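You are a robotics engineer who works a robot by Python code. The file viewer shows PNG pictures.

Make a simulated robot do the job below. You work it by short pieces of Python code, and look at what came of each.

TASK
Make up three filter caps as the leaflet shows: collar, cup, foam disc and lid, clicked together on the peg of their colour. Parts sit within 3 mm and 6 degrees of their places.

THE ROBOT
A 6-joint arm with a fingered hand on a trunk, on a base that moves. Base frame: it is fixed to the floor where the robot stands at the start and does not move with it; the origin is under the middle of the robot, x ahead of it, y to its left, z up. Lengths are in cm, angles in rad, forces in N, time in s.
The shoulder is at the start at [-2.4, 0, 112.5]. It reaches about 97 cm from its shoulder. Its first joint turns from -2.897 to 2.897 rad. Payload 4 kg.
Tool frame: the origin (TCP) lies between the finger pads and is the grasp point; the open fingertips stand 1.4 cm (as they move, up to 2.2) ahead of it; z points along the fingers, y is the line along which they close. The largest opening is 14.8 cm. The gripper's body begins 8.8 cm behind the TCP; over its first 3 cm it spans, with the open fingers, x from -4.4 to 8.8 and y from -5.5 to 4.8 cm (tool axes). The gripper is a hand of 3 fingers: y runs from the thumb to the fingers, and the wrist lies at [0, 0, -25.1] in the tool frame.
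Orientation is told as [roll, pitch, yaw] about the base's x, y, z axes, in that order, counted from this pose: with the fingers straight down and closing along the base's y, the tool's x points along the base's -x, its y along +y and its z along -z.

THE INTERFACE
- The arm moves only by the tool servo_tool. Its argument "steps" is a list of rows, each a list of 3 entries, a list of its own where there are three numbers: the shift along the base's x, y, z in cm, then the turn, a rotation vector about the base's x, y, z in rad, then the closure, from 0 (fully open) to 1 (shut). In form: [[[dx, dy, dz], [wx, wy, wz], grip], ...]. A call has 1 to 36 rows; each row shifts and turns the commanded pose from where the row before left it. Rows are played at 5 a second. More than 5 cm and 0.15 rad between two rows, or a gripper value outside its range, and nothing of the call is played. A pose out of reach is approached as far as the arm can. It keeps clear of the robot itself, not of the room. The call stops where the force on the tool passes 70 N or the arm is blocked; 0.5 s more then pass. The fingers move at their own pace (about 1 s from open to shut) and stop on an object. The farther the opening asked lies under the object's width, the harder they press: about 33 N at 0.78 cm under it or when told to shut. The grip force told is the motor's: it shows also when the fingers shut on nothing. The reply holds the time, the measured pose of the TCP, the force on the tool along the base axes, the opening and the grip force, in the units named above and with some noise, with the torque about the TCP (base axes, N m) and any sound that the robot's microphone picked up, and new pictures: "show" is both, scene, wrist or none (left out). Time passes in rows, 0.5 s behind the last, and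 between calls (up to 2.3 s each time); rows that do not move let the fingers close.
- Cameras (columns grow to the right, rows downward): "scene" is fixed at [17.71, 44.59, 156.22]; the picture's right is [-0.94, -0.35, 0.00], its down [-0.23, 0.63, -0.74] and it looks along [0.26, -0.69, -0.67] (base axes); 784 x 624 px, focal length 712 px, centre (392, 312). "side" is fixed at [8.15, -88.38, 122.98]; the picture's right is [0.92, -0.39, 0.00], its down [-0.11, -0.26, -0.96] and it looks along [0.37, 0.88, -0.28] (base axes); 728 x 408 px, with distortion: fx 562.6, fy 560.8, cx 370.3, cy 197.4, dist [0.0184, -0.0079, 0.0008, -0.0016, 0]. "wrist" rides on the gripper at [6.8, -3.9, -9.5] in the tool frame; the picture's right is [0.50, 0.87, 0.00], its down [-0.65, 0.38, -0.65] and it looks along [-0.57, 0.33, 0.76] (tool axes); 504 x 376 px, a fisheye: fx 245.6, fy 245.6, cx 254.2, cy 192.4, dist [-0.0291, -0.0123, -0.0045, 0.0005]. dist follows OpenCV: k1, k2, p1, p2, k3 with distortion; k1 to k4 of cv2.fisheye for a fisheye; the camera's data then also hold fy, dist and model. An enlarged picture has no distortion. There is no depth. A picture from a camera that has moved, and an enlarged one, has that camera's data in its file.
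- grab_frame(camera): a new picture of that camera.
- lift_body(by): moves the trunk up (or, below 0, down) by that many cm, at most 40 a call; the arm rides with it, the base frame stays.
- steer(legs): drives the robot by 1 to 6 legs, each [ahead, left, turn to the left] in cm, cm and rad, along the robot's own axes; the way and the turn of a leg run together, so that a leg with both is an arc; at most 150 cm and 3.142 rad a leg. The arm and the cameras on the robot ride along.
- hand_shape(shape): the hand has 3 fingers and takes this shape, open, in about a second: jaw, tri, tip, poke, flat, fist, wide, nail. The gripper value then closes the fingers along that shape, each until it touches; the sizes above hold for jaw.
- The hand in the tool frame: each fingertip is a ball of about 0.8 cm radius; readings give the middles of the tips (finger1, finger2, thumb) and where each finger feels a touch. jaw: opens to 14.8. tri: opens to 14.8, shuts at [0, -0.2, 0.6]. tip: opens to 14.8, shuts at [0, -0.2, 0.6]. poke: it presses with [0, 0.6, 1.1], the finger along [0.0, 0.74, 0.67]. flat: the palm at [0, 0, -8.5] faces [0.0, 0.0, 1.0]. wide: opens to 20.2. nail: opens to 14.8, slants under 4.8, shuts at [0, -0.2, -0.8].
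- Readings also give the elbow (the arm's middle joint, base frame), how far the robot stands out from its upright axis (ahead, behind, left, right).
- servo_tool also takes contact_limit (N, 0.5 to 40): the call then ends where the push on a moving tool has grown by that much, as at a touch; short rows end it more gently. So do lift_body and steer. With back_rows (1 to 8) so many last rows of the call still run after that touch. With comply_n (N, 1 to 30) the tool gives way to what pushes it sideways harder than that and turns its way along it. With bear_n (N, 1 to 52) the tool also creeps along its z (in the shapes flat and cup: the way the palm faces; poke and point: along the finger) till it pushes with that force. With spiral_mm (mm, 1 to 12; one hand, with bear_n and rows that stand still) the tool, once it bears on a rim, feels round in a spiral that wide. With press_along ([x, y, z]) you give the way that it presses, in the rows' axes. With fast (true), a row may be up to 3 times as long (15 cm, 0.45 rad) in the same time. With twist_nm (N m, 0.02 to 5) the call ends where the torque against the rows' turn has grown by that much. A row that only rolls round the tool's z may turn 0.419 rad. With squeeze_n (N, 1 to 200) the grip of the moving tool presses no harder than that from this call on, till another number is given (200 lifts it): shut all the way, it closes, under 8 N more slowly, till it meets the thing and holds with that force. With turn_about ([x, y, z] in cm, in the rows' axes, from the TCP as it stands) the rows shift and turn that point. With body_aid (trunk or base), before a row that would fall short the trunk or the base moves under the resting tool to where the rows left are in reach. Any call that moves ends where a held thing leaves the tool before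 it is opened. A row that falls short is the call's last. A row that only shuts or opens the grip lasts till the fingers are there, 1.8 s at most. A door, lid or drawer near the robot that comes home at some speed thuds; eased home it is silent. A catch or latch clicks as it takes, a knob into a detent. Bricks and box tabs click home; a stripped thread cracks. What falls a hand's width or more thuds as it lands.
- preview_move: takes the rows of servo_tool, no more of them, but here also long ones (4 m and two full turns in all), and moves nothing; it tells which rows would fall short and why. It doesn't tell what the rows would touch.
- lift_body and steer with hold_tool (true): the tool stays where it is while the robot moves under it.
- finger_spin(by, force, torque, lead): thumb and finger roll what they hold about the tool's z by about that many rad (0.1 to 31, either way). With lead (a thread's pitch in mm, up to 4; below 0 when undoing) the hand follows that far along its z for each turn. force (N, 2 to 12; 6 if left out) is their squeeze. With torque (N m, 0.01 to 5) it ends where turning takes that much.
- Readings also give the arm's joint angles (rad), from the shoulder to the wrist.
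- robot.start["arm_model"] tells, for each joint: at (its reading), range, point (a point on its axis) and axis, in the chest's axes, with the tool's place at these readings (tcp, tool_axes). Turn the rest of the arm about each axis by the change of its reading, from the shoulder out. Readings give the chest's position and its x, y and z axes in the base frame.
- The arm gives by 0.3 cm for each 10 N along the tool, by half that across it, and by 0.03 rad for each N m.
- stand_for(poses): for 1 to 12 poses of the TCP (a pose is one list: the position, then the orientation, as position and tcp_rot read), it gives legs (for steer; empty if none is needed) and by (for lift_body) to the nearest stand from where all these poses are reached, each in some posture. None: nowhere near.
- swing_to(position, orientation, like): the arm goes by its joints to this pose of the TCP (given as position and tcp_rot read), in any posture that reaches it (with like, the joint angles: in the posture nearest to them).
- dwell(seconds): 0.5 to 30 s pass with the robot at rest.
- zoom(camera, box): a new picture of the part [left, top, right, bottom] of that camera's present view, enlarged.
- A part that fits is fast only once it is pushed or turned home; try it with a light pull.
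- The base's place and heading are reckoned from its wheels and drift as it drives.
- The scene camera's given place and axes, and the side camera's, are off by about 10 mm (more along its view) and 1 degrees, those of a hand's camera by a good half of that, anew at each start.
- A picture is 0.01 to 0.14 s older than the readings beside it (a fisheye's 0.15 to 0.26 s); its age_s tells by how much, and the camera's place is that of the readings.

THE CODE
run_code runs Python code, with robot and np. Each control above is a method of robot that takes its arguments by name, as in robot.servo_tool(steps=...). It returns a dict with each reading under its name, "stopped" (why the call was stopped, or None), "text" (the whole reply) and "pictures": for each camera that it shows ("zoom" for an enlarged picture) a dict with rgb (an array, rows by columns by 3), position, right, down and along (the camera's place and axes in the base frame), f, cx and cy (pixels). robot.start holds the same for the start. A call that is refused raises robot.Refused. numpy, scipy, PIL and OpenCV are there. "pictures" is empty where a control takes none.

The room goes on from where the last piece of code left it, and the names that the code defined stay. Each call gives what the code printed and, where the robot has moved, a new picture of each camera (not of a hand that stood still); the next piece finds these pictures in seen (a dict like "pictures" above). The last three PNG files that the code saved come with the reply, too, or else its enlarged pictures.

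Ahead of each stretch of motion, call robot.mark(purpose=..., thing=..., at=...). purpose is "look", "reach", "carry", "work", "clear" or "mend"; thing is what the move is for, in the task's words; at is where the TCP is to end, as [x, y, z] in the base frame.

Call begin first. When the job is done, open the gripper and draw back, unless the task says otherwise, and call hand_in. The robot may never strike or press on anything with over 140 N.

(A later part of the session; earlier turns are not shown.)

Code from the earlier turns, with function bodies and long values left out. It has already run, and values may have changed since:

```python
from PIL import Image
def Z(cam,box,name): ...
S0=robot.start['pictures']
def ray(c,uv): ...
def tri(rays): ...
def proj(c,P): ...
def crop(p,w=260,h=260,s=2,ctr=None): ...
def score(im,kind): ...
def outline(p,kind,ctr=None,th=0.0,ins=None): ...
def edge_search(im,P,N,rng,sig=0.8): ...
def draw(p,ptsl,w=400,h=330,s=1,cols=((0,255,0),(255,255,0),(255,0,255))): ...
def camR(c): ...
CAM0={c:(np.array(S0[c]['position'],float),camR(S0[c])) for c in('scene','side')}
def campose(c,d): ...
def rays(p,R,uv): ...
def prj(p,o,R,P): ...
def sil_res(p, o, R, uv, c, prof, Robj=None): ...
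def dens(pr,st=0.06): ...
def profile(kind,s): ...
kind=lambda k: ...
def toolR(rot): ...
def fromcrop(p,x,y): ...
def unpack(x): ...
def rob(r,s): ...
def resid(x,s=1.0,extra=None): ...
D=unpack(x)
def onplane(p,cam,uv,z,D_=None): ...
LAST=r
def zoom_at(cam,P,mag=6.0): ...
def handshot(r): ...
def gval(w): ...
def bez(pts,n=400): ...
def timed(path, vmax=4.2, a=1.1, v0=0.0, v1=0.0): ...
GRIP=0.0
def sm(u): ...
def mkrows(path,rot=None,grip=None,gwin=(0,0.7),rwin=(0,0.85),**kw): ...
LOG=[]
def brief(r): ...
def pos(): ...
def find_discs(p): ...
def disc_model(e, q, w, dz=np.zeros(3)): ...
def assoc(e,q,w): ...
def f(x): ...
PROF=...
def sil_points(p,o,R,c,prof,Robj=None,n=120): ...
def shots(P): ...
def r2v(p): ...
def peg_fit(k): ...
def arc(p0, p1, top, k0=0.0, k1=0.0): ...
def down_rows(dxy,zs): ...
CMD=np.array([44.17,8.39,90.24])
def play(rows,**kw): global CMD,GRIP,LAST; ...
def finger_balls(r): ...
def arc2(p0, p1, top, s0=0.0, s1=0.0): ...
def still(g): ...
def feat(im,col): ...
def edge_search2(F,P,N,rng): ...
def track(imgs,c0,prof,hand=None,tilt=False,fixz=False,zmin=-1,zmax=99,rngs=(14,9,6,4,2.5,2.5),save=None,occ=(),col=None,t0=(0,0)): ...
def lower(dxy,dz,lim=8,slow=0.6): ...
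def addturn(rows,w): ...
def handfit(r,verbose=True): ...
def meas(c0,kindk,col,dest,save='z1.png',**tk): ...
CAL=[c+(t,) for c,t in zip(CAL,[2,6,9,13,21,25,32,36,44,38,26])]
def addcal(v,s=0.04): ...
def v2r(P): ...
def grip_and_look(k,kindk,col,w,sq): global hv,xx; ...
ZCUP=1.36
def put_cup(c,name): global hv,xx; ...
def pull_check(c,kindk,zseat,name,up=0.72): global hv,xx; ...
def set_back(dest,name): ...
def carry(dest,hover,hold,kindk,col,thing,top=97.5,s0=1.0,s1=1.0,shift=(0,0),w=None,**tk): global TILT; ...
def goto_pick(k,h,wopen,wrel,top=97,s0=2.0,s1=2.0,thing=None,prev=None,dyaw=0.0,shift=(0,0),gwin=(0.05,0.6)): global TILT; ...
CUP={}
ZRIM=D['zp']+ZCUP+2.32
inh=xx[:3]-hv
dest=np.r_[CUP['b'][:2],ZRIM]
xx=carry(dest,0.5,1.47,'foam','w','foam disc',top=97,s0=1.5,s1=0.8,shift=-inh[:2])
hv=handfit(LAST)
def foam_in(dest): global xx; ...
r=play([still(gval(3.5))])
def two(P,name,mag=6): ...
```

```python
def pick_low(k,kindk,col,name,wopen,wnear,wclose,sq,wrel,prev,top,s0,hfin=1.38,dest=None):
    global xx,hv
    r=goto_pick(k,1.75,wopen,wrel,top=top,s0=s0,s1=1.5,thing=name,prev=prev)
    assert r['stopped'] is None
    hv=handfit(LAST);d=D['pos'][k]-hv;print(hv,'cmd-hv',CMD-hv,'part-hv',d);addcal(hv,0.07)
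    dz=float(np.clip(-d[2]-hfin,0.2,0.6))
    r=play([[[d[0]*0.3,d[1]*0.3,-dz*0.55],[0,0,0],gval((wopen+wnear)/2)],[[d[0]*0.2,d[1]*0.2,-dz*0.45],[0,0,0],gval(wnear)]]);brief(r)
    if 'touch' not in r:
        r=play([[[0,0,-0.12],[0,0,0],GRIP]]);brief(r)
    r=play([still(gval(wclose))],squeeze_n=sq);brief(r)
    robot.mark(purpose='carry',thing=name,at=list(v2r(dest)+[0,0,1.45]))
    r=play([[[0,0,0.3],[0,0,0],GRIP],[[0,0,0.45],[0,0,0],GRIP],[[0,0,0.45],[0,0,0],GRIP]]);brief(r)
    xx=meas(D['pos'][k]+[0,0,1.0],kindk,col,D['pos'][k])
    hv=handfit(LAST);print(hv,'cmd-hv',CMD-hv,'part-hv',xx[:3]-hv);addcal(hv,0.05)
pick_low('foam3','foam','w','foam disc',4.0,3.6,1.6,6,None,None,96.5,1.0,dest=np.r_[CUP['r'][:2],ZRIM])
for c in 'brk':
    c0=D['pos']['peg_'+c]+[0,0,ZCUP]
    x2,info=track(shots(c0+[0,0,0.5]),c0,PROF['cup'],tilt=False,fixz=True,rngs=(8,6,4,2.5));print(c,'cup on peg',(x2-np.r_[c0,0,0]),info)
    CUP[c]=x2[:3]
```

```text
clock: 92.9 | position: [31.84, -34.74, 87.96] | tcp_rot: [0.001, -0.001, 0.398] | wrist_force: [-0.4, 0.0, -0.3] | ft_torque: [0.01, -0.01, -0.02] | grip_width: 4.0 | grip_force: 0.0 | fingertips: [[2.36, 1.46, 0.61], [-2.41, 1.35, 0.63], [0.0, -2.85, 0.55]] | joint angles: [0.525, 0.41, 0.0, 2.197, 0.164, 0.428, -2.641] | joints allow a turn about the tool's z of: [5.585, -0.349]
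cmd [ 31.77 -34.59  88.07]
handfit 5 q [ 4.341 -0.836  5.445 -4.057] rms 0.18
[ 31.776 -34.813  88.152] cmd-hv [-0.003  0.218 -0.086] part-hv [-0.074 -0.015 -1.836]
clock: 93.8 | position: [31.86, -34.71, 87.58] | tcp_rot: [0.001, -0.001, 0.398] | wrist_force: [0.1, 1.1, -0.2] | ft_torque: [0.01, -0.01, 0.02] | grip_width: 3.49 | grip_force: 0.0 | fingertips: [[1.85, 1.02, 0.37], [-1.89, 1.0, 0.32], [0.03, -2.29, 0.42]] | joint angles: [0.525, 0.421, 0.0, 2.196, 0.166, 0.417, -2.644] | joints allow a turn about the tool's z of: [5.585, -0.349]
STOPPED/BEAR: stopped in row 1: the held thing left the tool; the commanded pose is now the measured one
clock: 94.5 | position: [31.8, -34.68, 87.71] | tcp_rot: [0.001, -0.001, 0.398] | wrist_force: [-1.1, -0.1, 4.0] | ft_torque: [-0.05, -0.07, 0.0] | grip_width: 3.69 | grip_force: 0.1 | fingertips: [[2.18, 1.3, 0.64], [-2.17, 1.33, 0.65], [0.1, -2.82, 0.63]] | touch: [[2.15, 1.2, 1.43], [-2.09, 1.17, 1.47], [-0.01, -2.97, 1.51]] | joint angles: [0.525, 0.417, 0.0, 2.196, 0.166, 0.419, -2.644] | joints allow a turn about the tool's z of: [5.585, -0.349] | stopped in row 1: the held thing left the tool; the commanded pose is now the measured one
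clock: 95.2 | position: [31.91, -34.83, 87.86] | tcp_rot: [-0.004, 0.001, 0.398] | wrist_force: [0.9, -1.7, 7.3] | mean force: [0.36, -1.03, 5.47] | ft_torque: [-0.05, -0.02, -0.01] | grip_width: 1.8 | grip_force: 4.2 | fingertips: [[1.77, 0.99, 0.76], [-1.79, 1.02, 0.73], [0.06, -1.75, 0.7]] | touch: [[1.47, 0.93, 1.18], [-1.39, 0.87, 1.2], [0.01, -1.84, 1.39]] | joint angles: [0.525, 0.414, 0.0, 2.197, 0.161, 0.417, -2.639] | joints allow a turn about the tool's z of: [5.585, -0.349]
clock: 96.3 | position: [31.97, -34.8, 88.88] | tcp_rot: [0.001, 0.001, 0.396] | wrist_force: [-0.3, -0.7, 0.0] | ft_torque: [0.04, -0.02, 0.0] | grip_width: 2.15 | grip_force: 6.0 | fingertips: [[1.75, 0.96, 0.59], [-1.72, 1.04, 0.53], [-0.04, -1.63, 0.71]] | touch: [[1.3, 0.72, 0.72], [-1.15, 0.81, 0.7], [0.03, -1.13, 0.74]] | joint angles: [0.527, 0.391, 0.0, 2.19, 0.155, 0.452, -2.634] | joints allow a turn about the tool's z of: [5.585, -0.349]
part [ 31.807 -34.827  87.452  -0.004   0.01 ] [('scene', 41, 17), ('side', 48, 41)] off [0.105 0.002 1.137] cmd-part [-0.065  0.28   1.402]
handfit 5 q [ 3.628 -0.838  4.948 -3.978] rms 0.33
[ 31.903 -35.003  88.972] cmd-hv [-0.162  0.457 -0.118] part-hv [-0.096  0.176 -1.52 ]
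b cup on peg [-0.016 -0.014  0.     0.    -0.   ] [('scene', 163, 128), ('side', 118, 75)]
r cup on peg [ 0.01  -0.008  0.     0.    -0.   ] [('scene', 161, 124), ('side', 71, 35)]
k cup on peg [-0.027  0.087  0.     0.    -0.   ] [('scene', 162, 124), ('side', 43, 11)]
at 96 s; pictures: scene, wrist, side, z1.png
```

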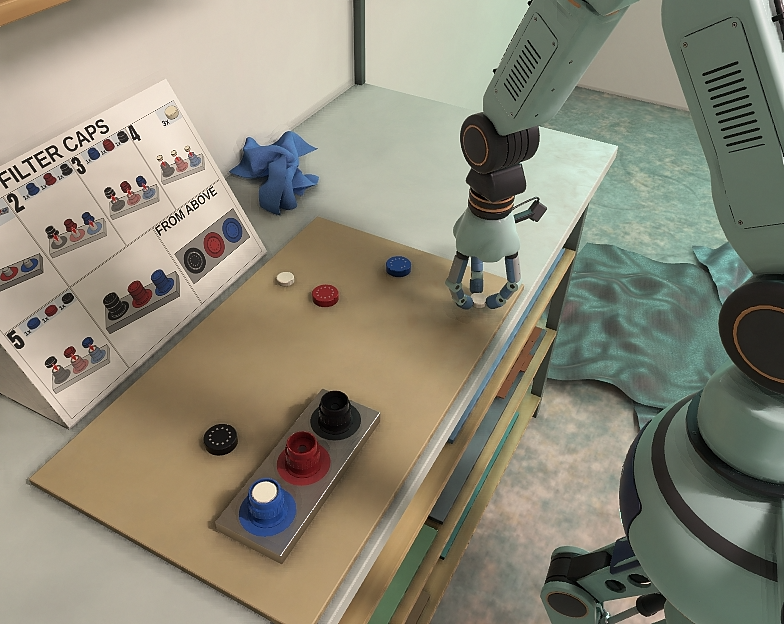

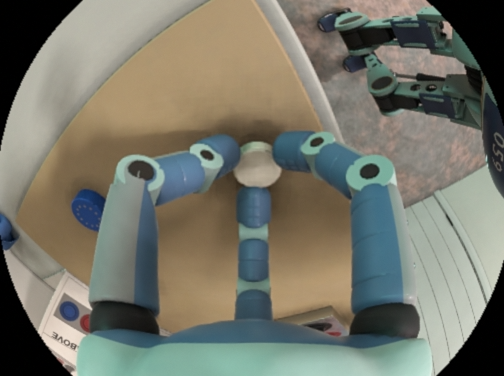

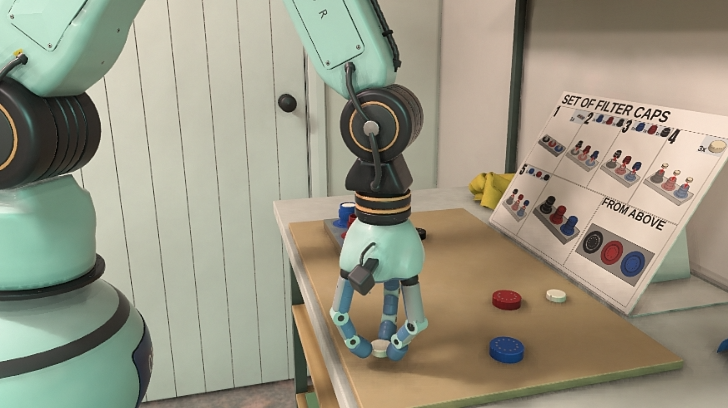

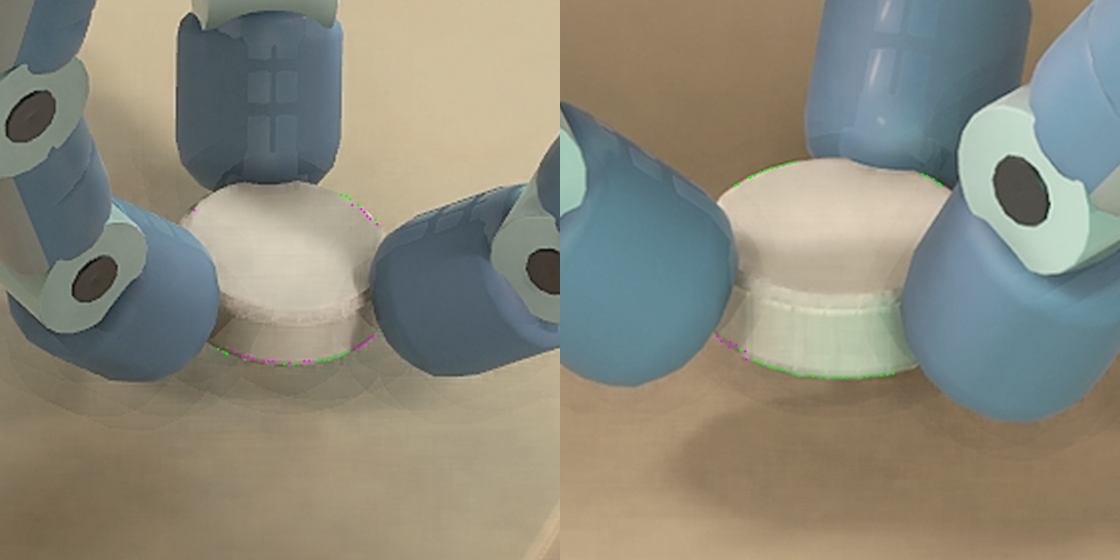

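```python
CAL.pop();CMD[:2]=v2r(hv)[:2];addcal(hv,0.07)
inh=xx[:3]-hv
dest=np.r_[CUP['r'][:2],ZRIM]
xx=carry(dest,0.55,1.52,'foam','w','foam disc',top=97,s0=1.5,s1=0.8,shift=-inh[:2])
hv=handfit(LAST);print(hv,'cmd-hv',CMD-hv,'part-hv',xx[:3]-hv)
two(dest+[0,0,0.4],'z2.png')
```

```text
clock: 99.9 | position: [43.37, 0.98, 93.65] | tcp_rot: [0.001, 0.0, 0.397] | wrist_force: [-0.1, 0.8, -0.5] | ft_torque: [0.01, 0.01, 0.01] | grip_width: 2.08 | grip_force: 6.1 | fingertips: [[1.75, 0.96, 0.59], [-1.72, 1.04, 0.53], [-0.04, -1.63, 0.71]] | touch: [[1.34, 0.76, 0.83], [-1.21, 0.71, 0.77], [0.05, -1.1, 0.65]] | joint angles: [-0.344, 0.429, 0.0, 1.871, -0.065, 0.719, -1.58] | joints allow a turn about the tool's z of: [4.538, -1.396]
part [43.12   0.723 92.253 -0.03  -0.012] [('scene', 52, 38), ('side', 27, 27)] off [-0.098  0.079  0.461] cmd-part [0.271 0.225 1.609]
handfit 6 q [ 3.601 -0.864  4.919 -4.009] rms 0.37
[43.228  0.55  93.791] cmd-hv [0.162 0.398 0.07 ] part-hv [-0.109  0.173 -1.539]
at 100 s; pictures: scene, wrist, side, z1.png, z2.png
```

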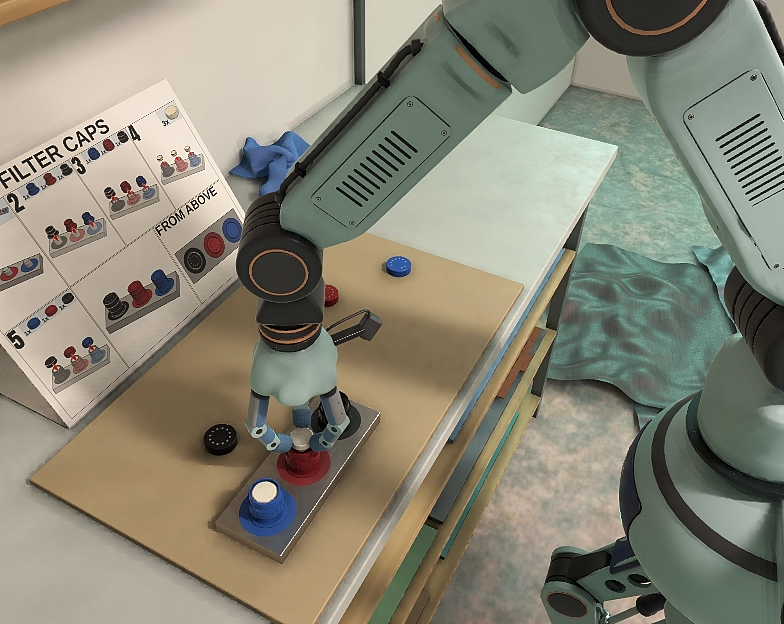

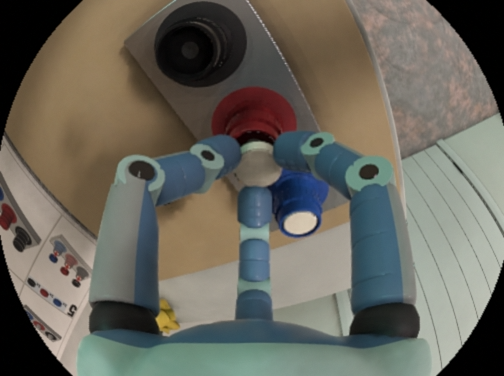

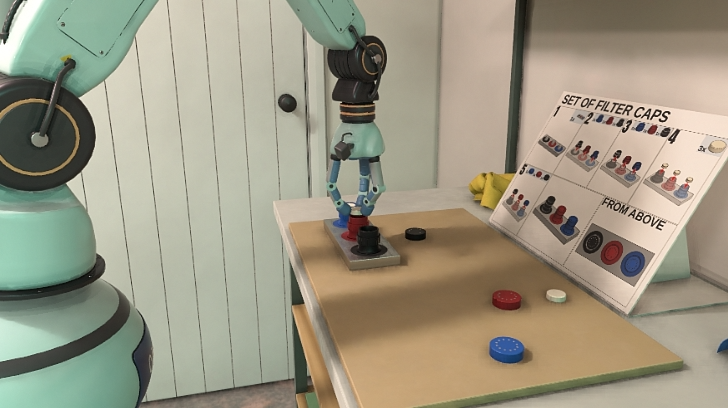

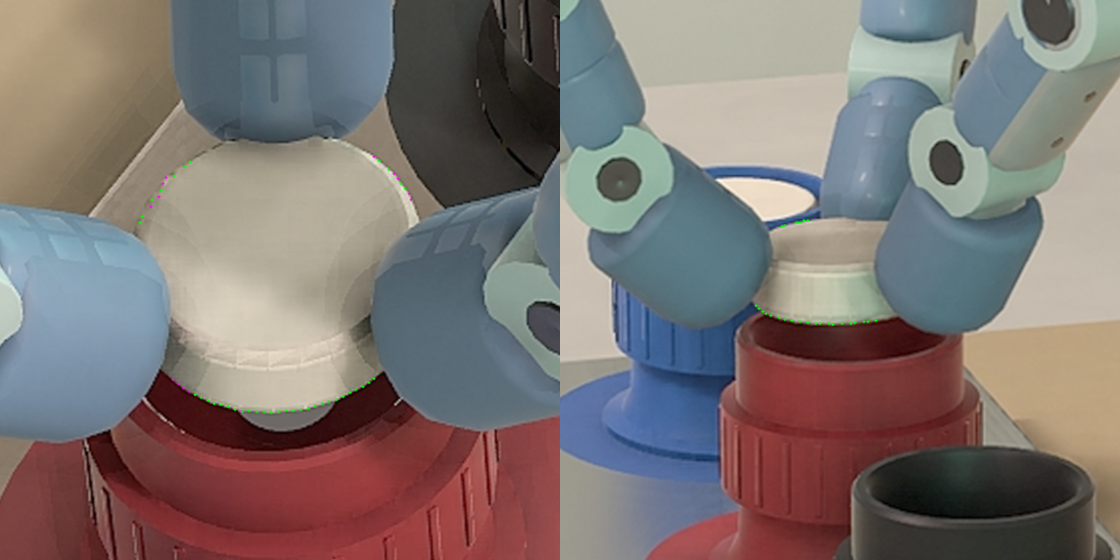

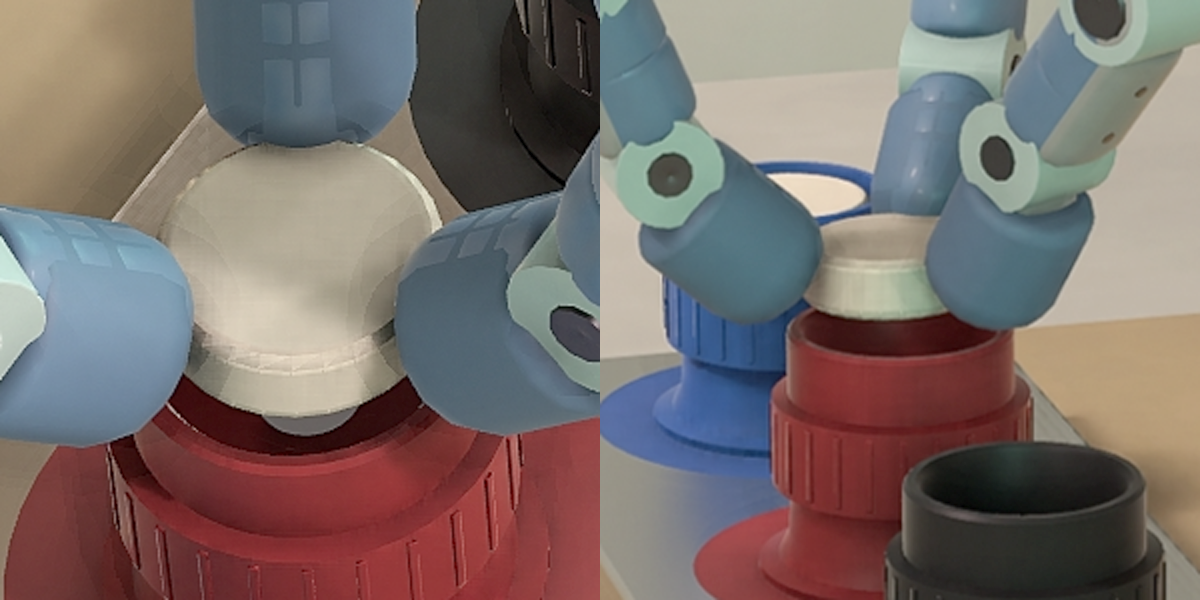

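```python
addcal(hv,0.06)
def foam_in(dest,k=(0.4,0.6)):
    global xx,hv
    inh=xx[:3]-hv
    d=dest-xx[:3];dz=hv[2]-(ZRIM+1.34)
    r=play([[[d[0]*k[0],d[1]*k[1],-dz*0.35],[0,0,0],GRIP],[[0,0,-dz*0.4],[0,0,0],GRIP],[[0,0,-dz*0.25],[0,0,0],GRIP]],contact_limit=3);brief(r)
    hv=handfit(LAST);off=hv+inh-dest;print('disc off',off)
    two(dest+[0,0,0.4],'z1.png')
    if np.hypot(*off[:2])<0.11 and off[2]<-0.05:
        robot.mark(purpose='clear',thing='foam disc',at=list(CMD))
        r=play([still(gval(3.5))]);brief(r)
        two(dest,'z2.png')
foam_in(dest)
```

```text
clock: 101.0 | position: [43.48, 0.86, 93.08] | tcp_rot: [0.002, 0.002, 0.396] | wrist_force: [0.2, -0.2, -0.4] | ft_torque: [-0.01, 0.01, -0.03] | grip_width: 2.14 | grip_force: 6.0 | fingertips: [[1.67, 1.09, 0.51], [-1.72, 1.04, 0.53], [-0.04, -1.63, 0.71]] | touch: [[1.21, 0.66, 0.71], [-1.18, 0.81, 0.74], [-0.12, -1.1, 0.7]] | joint angles: [-0.34, 0.442, 0.0, 1.874, -0.066, 0.702, -1.581] | joints allow a turn about the tool's z of: [4.538, -1.396]
handfit 6 q [ 3.613 -0.889  4.937 -4.031] rms 0.37
disc off [-0.109 -0.031 -0.22 ]
at 101 s; pictures: scene, wrist, side, z1.png
```

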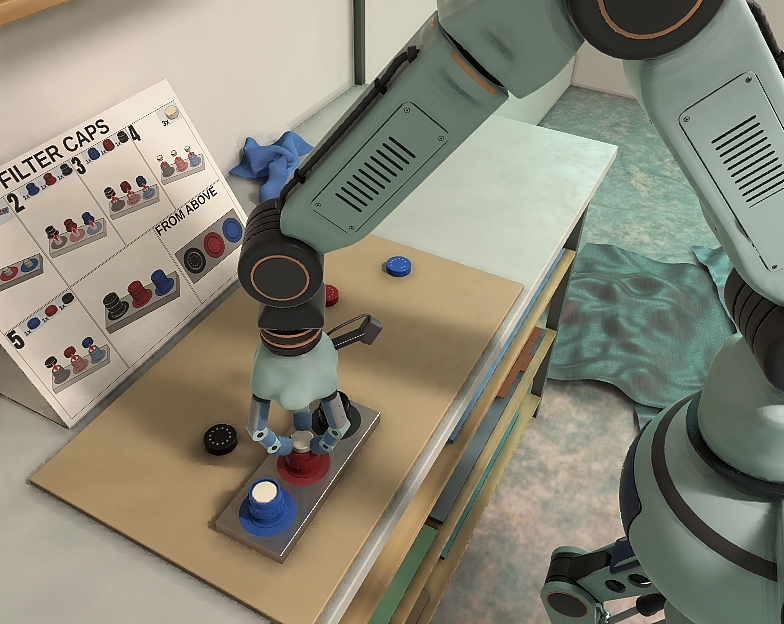

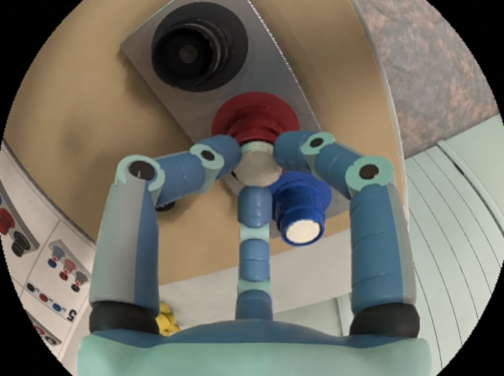

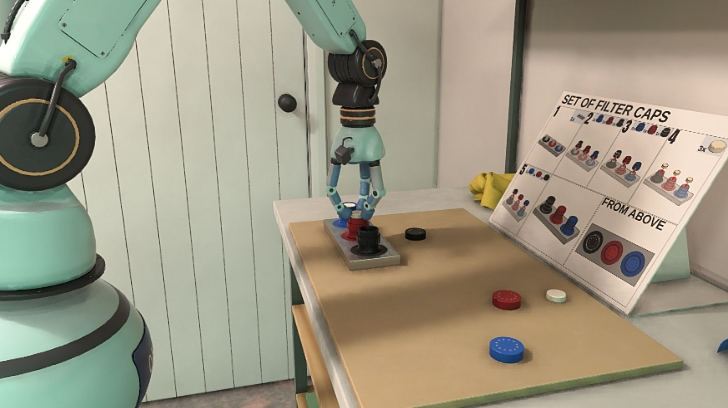

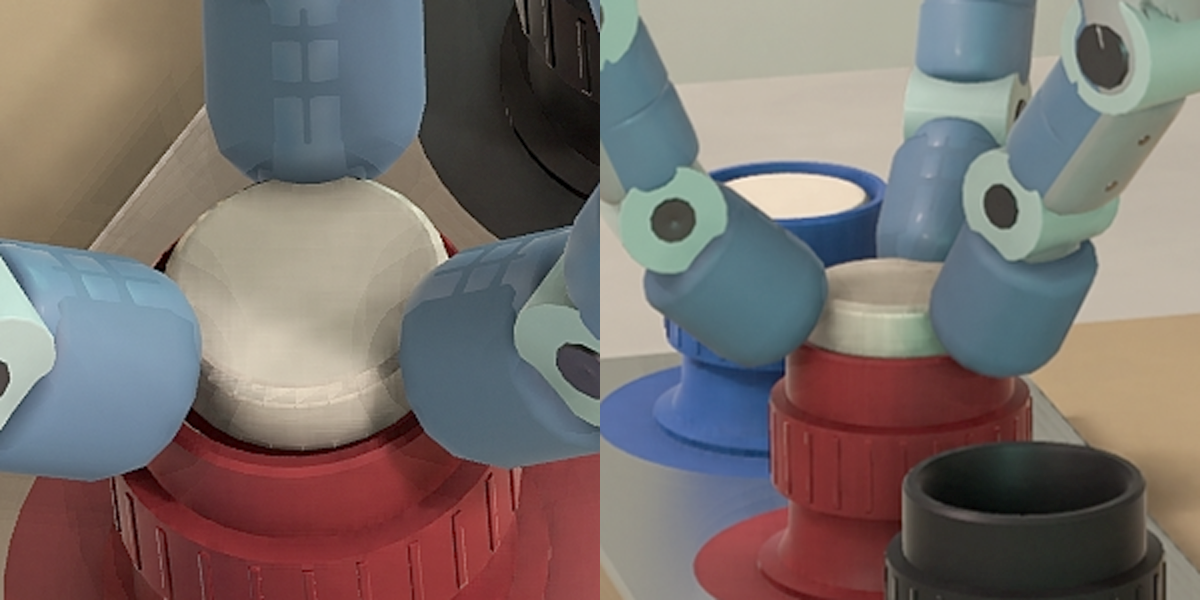

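```python
addcal(hv,0.05)
robot.mark(purpose='clear',thing='foam disc',at=list(CMD))
r=play([still(gval(3.5))]);brief(r)
two(dest,'z2.png')
```

```text
clock: 102.0 | position: [43.47, 0.89, 93.05] | tcp_rot: [0.003, 0.001, 0.397] | wrist_force: [-0.6, 0.2, 0.1] | mean force: [0.08, 0.07, 0.33] | ft_torque: [0.03, 0.01, 0.02] | grip_width: 3.44 | grip_force: 0.1 | fingertips: [[2.26, 1.25, 0.61], [-2.13, 1.32, 0.58], [-0.08, -2.58, 0.54]] | joint angles: [-0.342, 0.442, 0.0, 1.876, -0.066, 0.702, -1.581] | joints allow a turn about the tool's z of: [4.538, -1.396]
at 102 s; pictures: scene, wrist, side, z2.png
```

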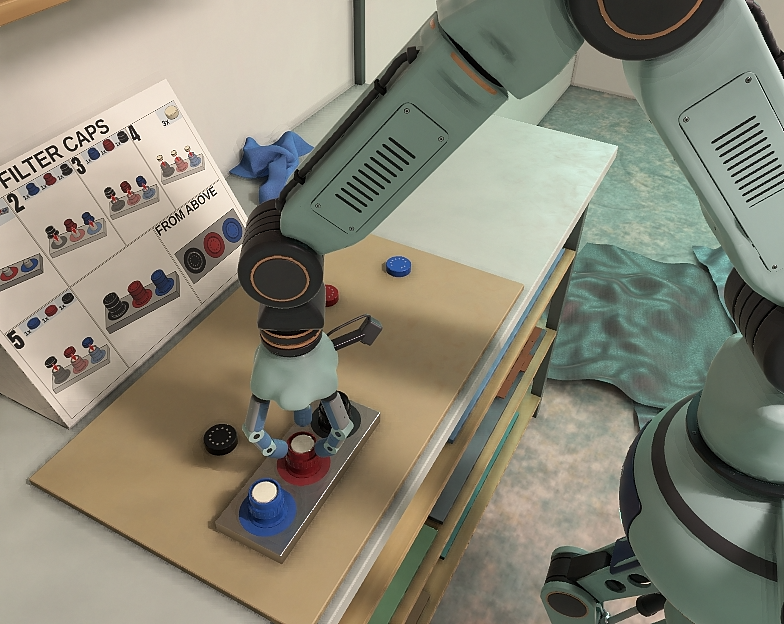

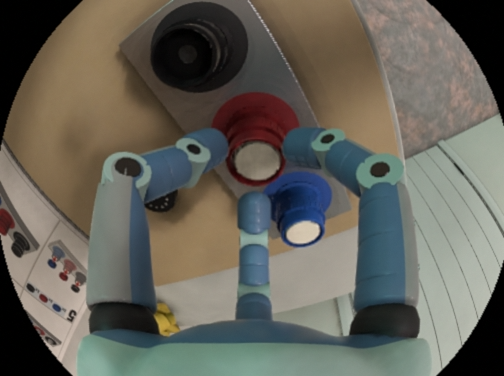

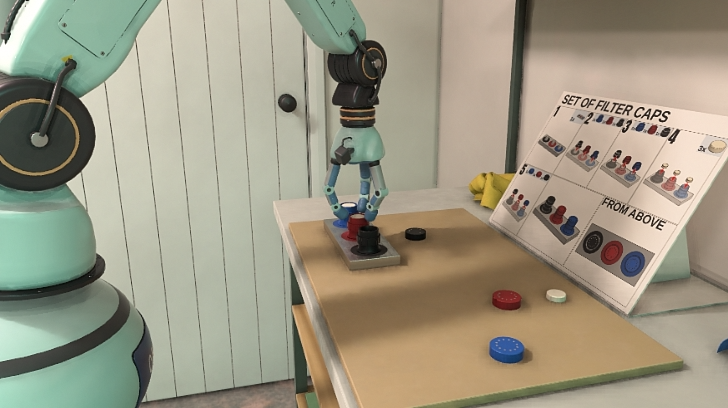

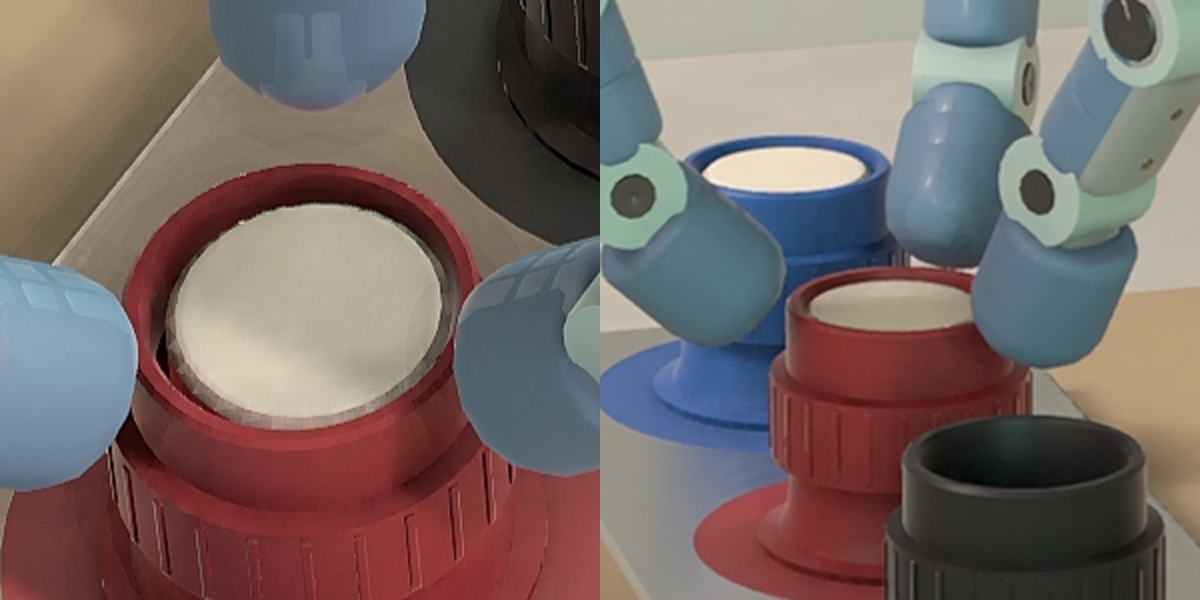

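```python
def pick_low(k,kindk,col,name,wopen,wclose,sq,wrel,prev,top,s0,hfin=1.40,dest=None):
    global xx,hv
    r=goto_pick(k,1.75,wopen,wrel,top=top,s0=s0,s1=1.5,thing=name,prev=prev)
    assert r['stopped'] is None
    hv=handfit(LAST);d=D['pos'][k]-hv;print(hv,'cmd-hv',CMD-hv,'part-hv',d);addcal(hv,0.07)
    dz=float(np.clip(-d[2]-hfin,0.15,0.6))
    r=play([[[d[0]*0.3,d[1]*0.3,-dz*0.55],[0,0,0],GRIP],[[d[0]*0.2,d[1]*0.2,-dz*0.45],[0,0,0],GRIP]]);brief(r)
    assert r['stopped'] is None
    r=play([still(gval(wclose))],squeeze_n=sq);brief(r)
    robot.mark(purpose='carry',thing=name,at=list(v2r(dest)+[0,0,1.45]))
    r=play([[[0,0,0.3],[0,0,0],GRIP],[[0,0,0.45],[0,0,0],GRIP],[[0,0,0.45],[0,0,0],GRIP]]);brief(r)
    xx=meas(D['pos'][k]+[0,0,1.05],kindk,col,D['pos'][k])
    hv=handfit(LAST);print(hv,'cmd-hv',CMD-hv,'part-hv',xx[:3]-hv);addcal(hv,0.05)
pick_low('foam1','foam','w','foam disc',3.9,1.6,6,None,None,96.5,1.0,dest=np.r_[CUP['k'][:2],ZRIM])
def meas_cups():
    for c in 'brk':
        c0=D['pos']['peg_'+c]+[0,0,ZCUP]
        x2,info=track(shots(c0+[0,0,0.5]),c0,PROF['cup'],tilt=True,rngs=(8,6,4,2.5),save='z2.png');print(c,'cup on peg',(x2-np.r_[c0,0,0]),info)
        CUP[c]=x2[:3]+2.0*np.array([x2[4],-x2[3],0])
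meas_cups()
```

```text
clock: 105.7 | position: [61.01, -29.84, 87.96] | tcp_rot: [0.003, 0.001, 0.397] | wrist_force: [-0.3, -0.3, 0.3] | ft_torque: [-0.02, 0.05, -0.02] | grip_width: 3.94 | grip_force: 0.2 | fingertips: [[2.39, 1.37, 0.65], [-2.39, 1.37, 0.58], [-0.1, -2.8, 0.57]] | joint angles: [0.232, 0.906, 0.0, 1.101, 0.037, 1.007, -2.22] | joints allow a turn about the tool's z of: [5.236, -0.698]
cmd [ 61.19 -29.94  88.07]
handfit 6 q [ 4.327 -0.843  5.448 -4.06 ] rms 0.27
[ 60.873 -30.064  88.226] cmd-hv [ 0.318  0.129 -0.161] part-hv [ 0.017 -0.142 -1.911]
clock: 106.5 | position: [61.13, -29.94, 87.66] | tcp_rot: [0.003, -0.001, 0.397] | wrist_force: [-0.3, 1.0, 2.2] | ft_torque: [0.01, -0.03, 0.01] | grip_width: 3.98 | grip_force: 0.1 | fingertips: [[2.39, 1.37, 0.65], [-2.39, 1.37, 0.58], [-0.1, -2.8, 0.57]] | touch: [-, [-2.32, 1.19, 1.49], [0.18, -2.97, 1.53]] | joint angles: [0.232, 0.911, 0.0, 1.1, 0.038, 1.002, -2.222] | joints allow a turn about the tool's z of: [5.236, -0.698]
clock: 107.3 | position: [61.0, -30.0, 87.68] | tcp_rot: [0.003, 0.001, 0.397] | wrist_force: [1.1, 0.1, 1.0] | mean force: [0.13, -0.01, 1.4] | ft_torque: [-0.01, 0.04, -0.01] | grip_width: 2.69 | grip_force: 6.0 | fingertips: [[1.56, 1.04, 0.38], [-1.6, 0.88, 0.52], [0.03, -1.88, 0.45]] | touch: [[1.09, 0.76, 0.66], [-1.04, 0.65, 0.62], [0.0, -1.32, 0.56]] | joint angles: [0.232, 0.913, 0.0, 1.1, 0.038, 1.002, -2.222] | joints allow a turn about the tool's z of: [5.236, -0.698]
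clock: 108.4 | position: [61.15, -29.98, 88.84] | tcp_rot: [0.003, 0.001, 0.397] | wrist_force: [1.5, 0.9, -0.4] | ft_torque: [-0.02, 0.02, 0.0] | grip_width: 2.66 | grip_force: 5.6 | fingertips: [[1.52, 1.02, 0.51], [-1.6, 0.88, 0.52], [0.03, -1.88, 0.45]] | touch: [[1.1, 0.73, 0.62], [-1.04, 0.69, 0.8], [-0.05, -1.27, 0.74]] | joint angles: [0.234, 0.895, 0.0, 1.1, 0.038, 1.019, -2.222] | joints allow a turn about the tool's z of: [5.236, -0.698]
part [ 60.885 -30.209  87.444  -0.011   0.028] [('scene', 36, 25), ('side', 37, 30)] off [-0.005 -0.003  1.128] cmd-part [0.315 0.203 1.311]
handfit 6 q [ 3.557 -0.757  4.964 -3.859] rms 0.37
[ 60.874 -30.17   89.04 ] cmd-hv [ 0.326  0.164 -0.286] part-hv [ 0.011 -0.039 -1.597]
b cup on peg [-0.012 -0.01  -0.001  0.005 -0.003] [('scene', 160, 129), ('side', 128, 94)]
r cup on peg [ 0.071 -0.15  -0.077 -0.087 -0.029] [('scene', 153, 104), ('side', 124, 38)]
k cup on peg [-0.009  0.061 -0.014 -0.012 -0.011] [('scene', 153, 113), ('side', 140, 102)]
at 108 s; pictures: scene, wrist, side, z1.png, z2.png
```

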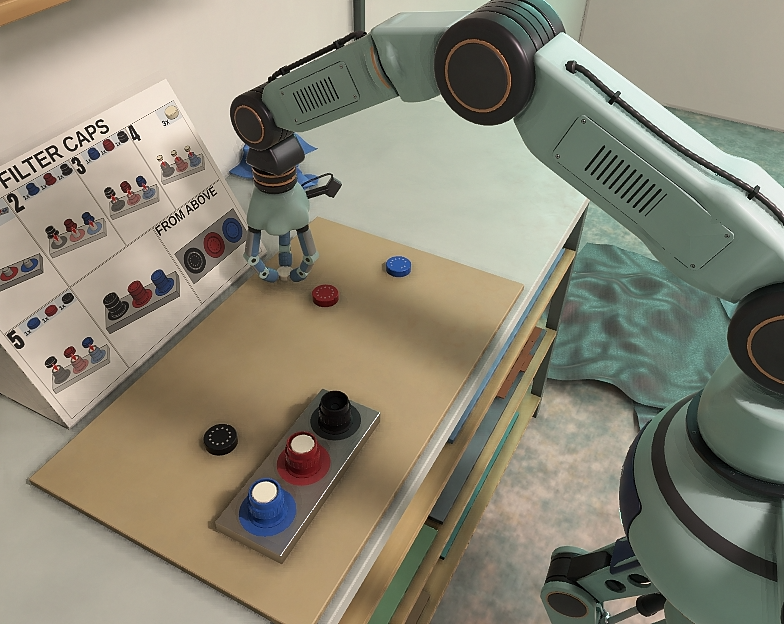

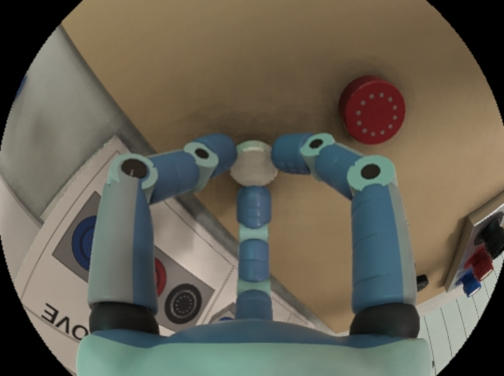

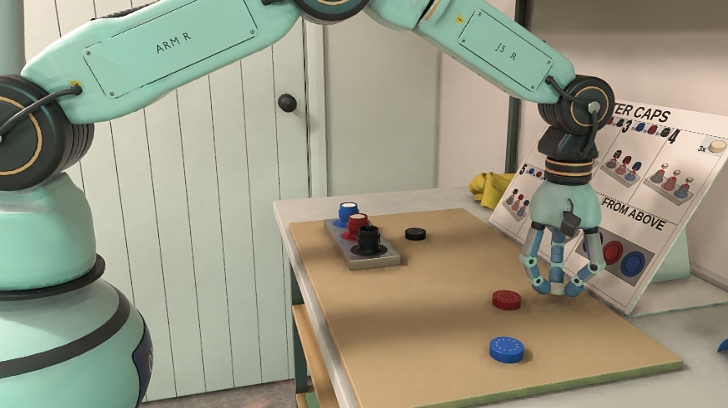

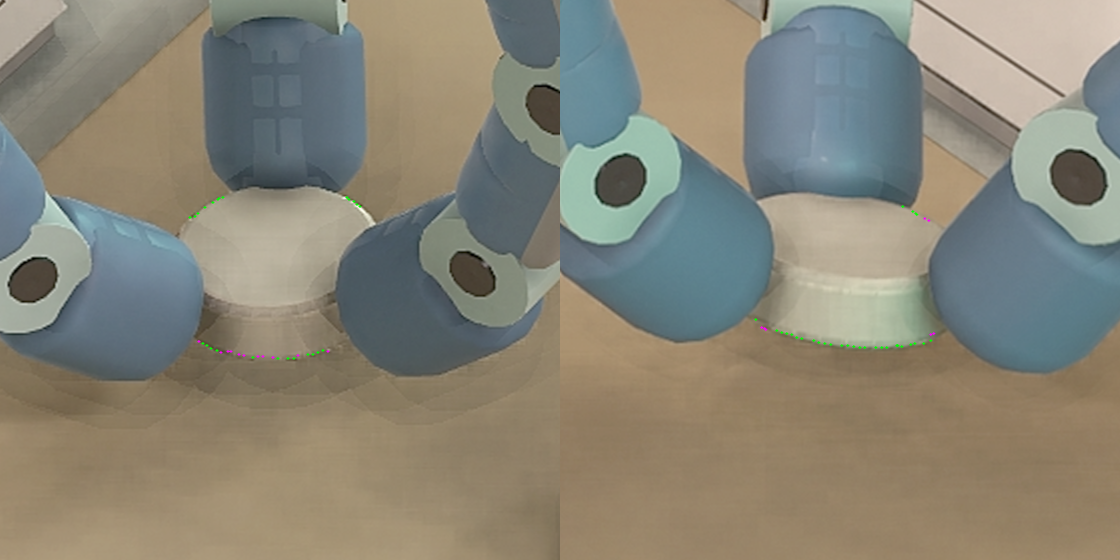

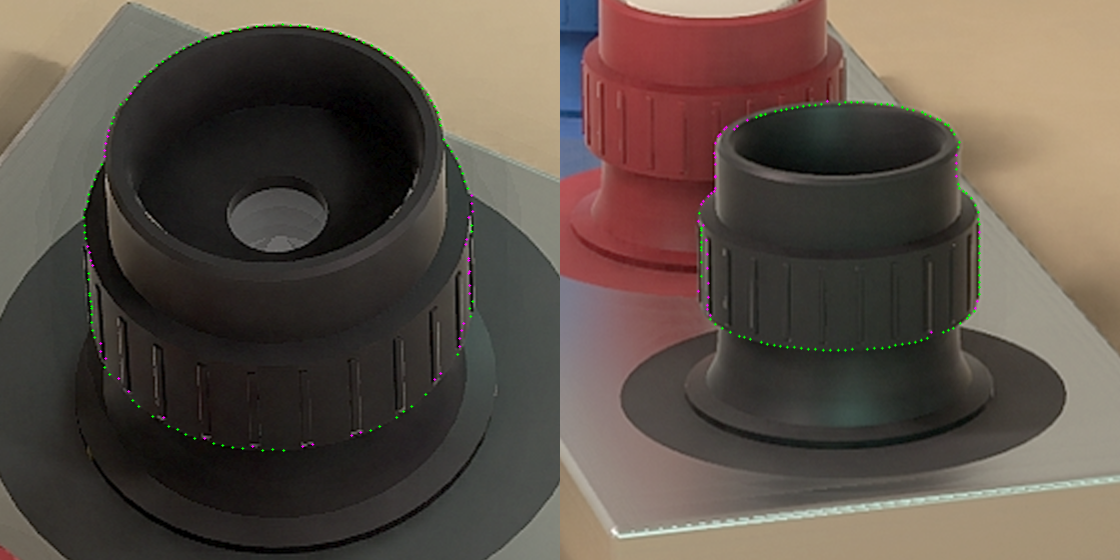

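```python
c0=D['pos']['peg_r']+[0,0,ZCUP]
x2,info=track(shots(c0+[0,0,0.5]),c0,PROF['cup'],tilt=True,rngs=(4,3,2.5),col='r',save='z3.png');print('r cup on peg',(x2-np.r_[c0,0,0]),info)
CUP['r']=x2[:3]+2.0*np.array([x2[4],-x2[3],0])
inh=xx[:3]-hv
dest=np.r_[CUP['k'][:2],ZRIM]
xx=carry(dest,0.55,1.55,'foam','w','foam disc',top=96.5,s0=1.5,s1=0.8,shift=-inh[:2],save=None)
hv=handfit(LAST);print(hv,'cmd-hv',CMD-hv,'part-hv',xx[:3]-hv)
assert np.linalg.norm(xx[:3]-hv-inh)<0.2 and np.hypot(*(xx[:2]-dest[:2]))<0.3
addcal(hv,0.06)
foam_in(dest,k=(0.7,0.7))
```

```text
r cup on peg [0.    0.008 0.003 0.008 0.001] [('scene', 159, 124), ('side', 114, 82)]
STOPPED/BEAR: stopped in row 12: the held thing left the tool; the commanded pose is now the measured one
clock: 111.2 | position: [45.24, -9.63, 95.93] | tcp_rot: [-0.004, 0.0, 0.398] | wrist_force: [0.4, -0.4, 0.6] | ft_torque: [-0.01, -0.01, -0.04] | grip_width: 1.92 | grip_force: 6.1 | fingertips: [[1.01, 0.6, 0.3], [-0.98, 0.58, 0.34], [0.0, -1.29, 0.39]] | joint angles: [-0.12, 0.372, 0.0, 1.881, -0.028, 0.756, -1.831] | joints allow a turn about the tool's z of: [4.712, -1.047] | stopped in row 12: the held thing left the tool; the commanded pose is now the measured one
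part [41.773 -6.094 92.585 -0.064  0.001] [('scene', 38, 14), ('side', 41, 16)] off [-0.472  0.266  0.793] cmd-part [ 3.529 -3.553  3.338]
handfit 6 q [ 2.97  -0.826  4.583 -3.824] rms 0.45
[45.079 -9.933 96.077] cmd-hv [ 0.224  0.285 -0.155] part-hv [-3.306  3.838 -3.492]
Traceback (most recent call last):
  File "code48", line 9, in <module>
    assert np.linalg.norm(xx[:3]-hv-inh)<0.2 and np.hypot(*(xx[:2]-dest[:2]))<0.3
           ^^^^^^^^^^^^^^^^^^^^^^^^^^^^^^^^^^^^^^^^^^^^^^^^^^^^^^^^^^^^^^^^^^^^^^
AssertionError
at 111 s; pictures: scene, wrist, side, z3.png
```

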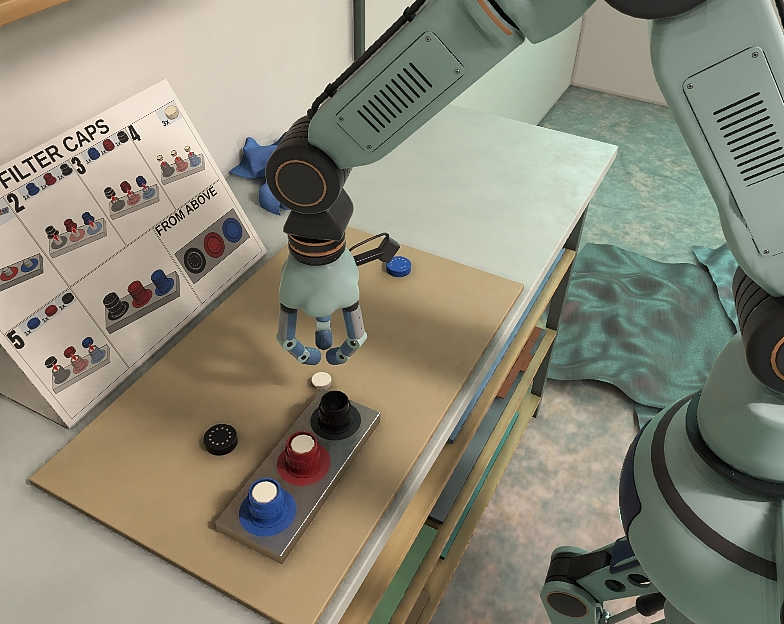

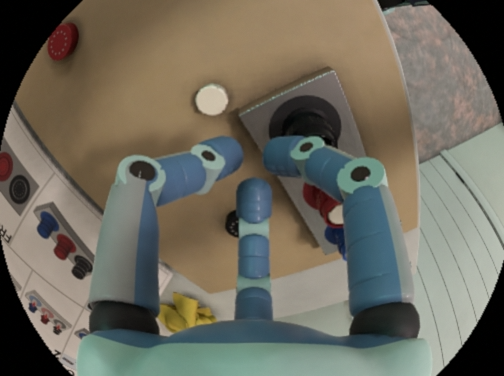

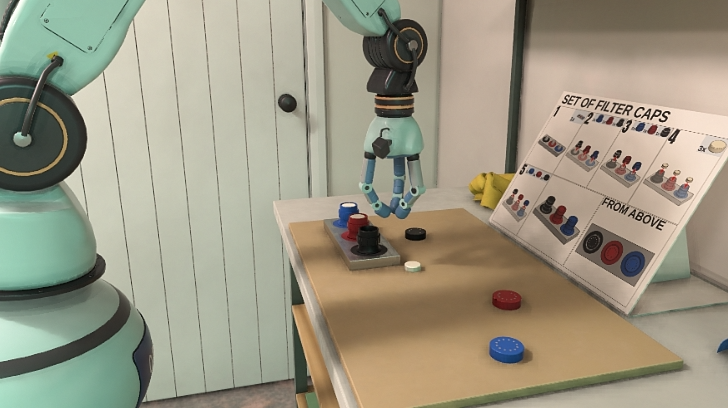

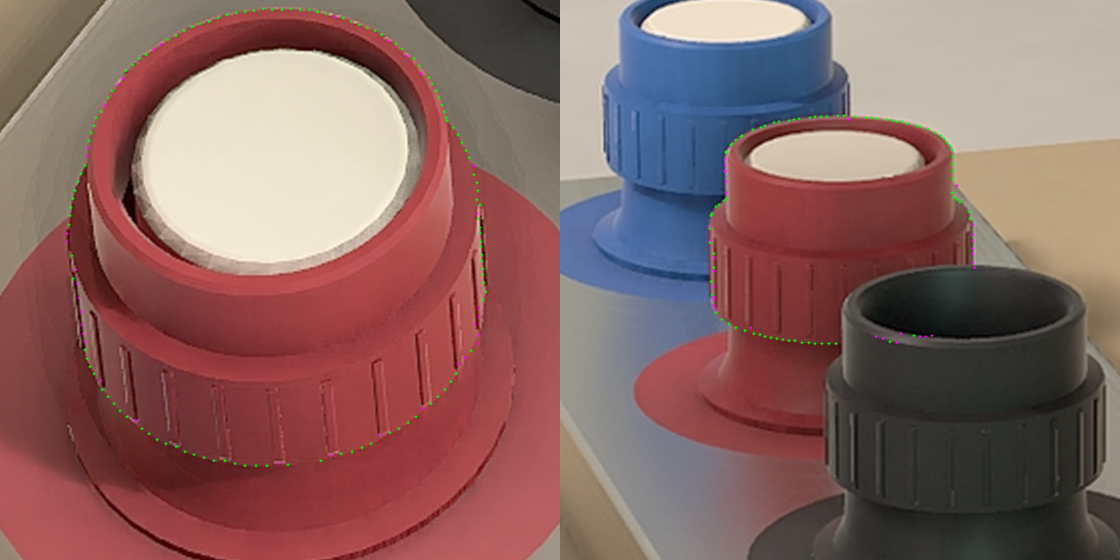

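```python
print(LOG[-1])
addcal(hv,0.05)
c0=onplane(S0['scene'],'scene',(321,381),D['zb']+0.45);c0[2]=D['zb'];print(c0)
im=shots(c0+[0,0,0.5])
xf,info=track(im,c0,PROF['foam'],tilt=True,save='z1.png',col='w');print(xf,info)
Image.fromarray(im[0][1]['rgb']).save('z2.png');Image.fromarray(im[1][1]['rgb']).save('z3.png')
IMF=im
```

```text
clock: 111.2
position: [45.24, -9.63, 95.93]
tcp_rot: [-0.004, 0.0, 0.398]
wrist_force: [0.4, -0.4, 0.6]
ft_torque: [-0.01, -0.01, -0.04]
grip_width: 1.92
grip_force: 6.1
shape: jaw
fingertips: [[1.01, 0.6, 0.3], [-0.98, 0.58, 0.34], [0.0, -1.29, 0.39]]
joint angles: [-0.12, 0.372, 0.0, 1.881, -0.028, 0.756, -1.831]
elbow: [18.87, -13.0, 143.72]
joints allow a turn about the tool's z of: [4.712, -1.047]
trunk travel left (down, up): [-27.5, 4.2]
robot x, y, heading: [-0.21, -14.81, -0.002]
stands out: [50.3, 27.8, 35.6, 26.0]
chest position: [-5.35, -15.07, 112.97]
chest axes: [[0.9912, -0.0022, -0.1324], [0.0023, 1.0, 0.0002], [0.1324, -0.0005, 0.9912]]
stopped in row 12: the held thing left the tool; the commanded pose is now the measured one
[ 47.073 -12.794  86.315]
[ 47.099 -12.831  86.331  -0.009   0.023] [('scene', 114, 71), ('side', 92, 73)]
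at 111 s; pictures: z1.png, z2.png, z3.png
```

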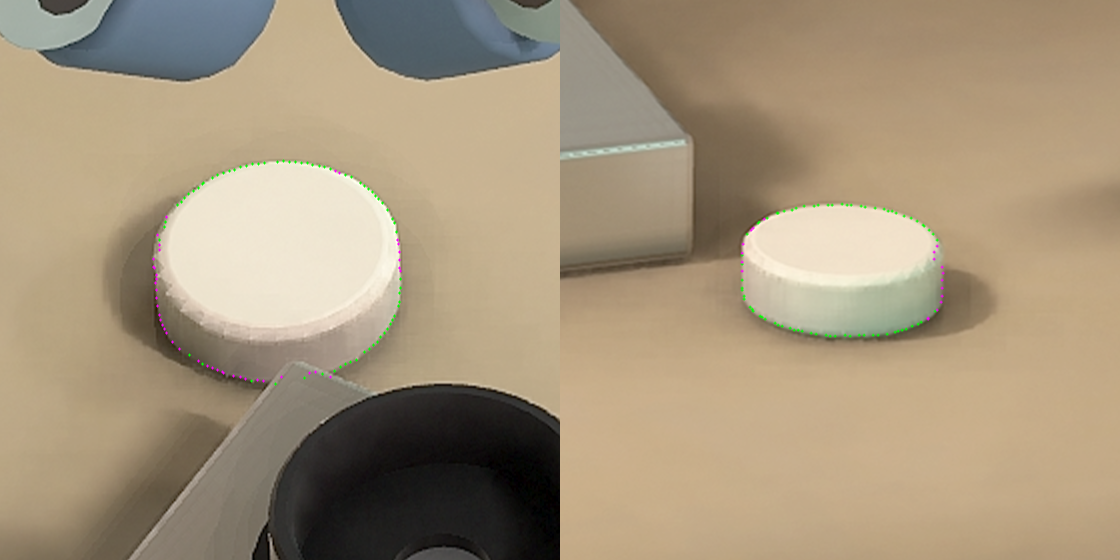

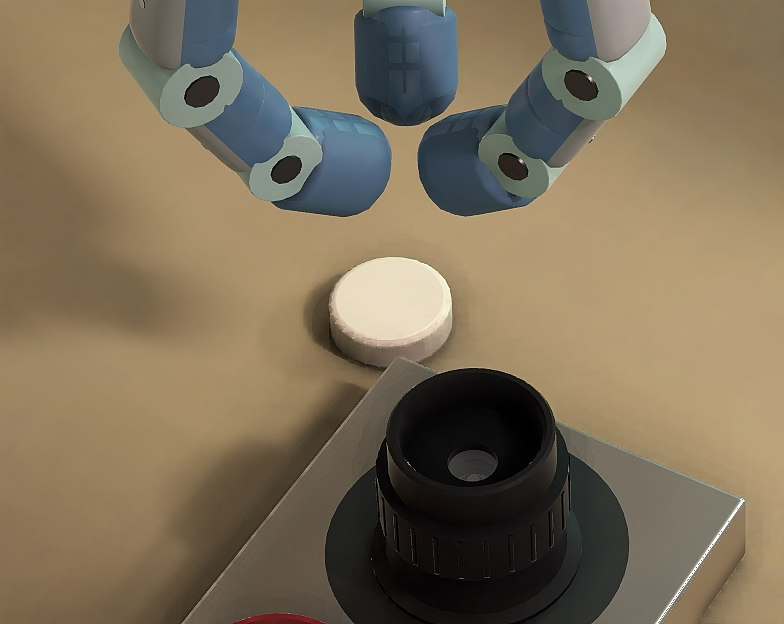

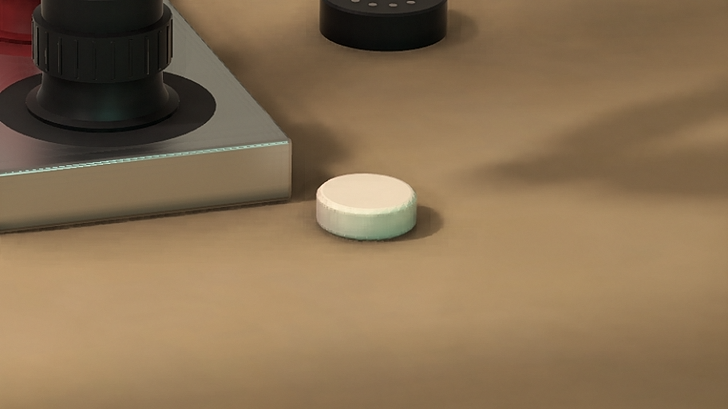

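```python
pc=onplane(IMF[0][1],'scene',(399,356),D['zp']);pc2=onplane(IMF[0][1],'scene',(745,499),D['zp']);pc3=onplane(IMF[0][1],'scene',(184,622),D['zp'])
print(pc,pc2,pc3,onplane(IMF[1][1],'side',(290,140),D['zp']))
e1=(pc2-pc)[:2];e1/=np.linalg.norm(e1);e2=(pc3-pc)[:2];e2/=np.linalg.norm(e2)
print(np.degrees(np.arctan2(e1[1],e1[0])),np.degrees(np.arctan2(e2[1],e2[0])),(pc-xf[:3])[:2])
def plate_dist(P):
    a=(P[:2]-pc[:2])@e1;b=(P[:2]-pc[:2])@e2
    return np.linalg.norm([max(-a,0),max(-b,0),max(P[2]-D['zp'],0)])
for yaw in(0.3,0.395,0.5,0.6,0.7):
    out=[]
    for ph in(150,30,270):
        az=np.radians(ph)+yaw;er=np.array([np.cos(az),np.sin(az),0])
        m=9
        for u in np.linspace(0,1,8):
            P=xf[:3]+er*(2.7+1.55*u)+[0,0,0.8+1.45*u];m=min(m,plate_dist(P)-1.0)
        out.append(m)
    print(yaw,np.round(out,2))
```

```text
[ 45.862 -10.611  88.112] [37.635 -9.55  88.112] [46.943 -2.581 88.112] [ 45.846 -10.817  88.112]
172.6518825438593 82.3364866760451 [-1.237  2.221]
0.3 [0.69 2.08 4.2 ]
0.395 [1.05 1.86 4.22]
0.5 [1.33 1.61 4.23]
0.6 [1.6  1.36 4.22]
0.7 [1.86 1.1  4.2 ]
at 111 s; pictures: none, as the robot has not moved
```

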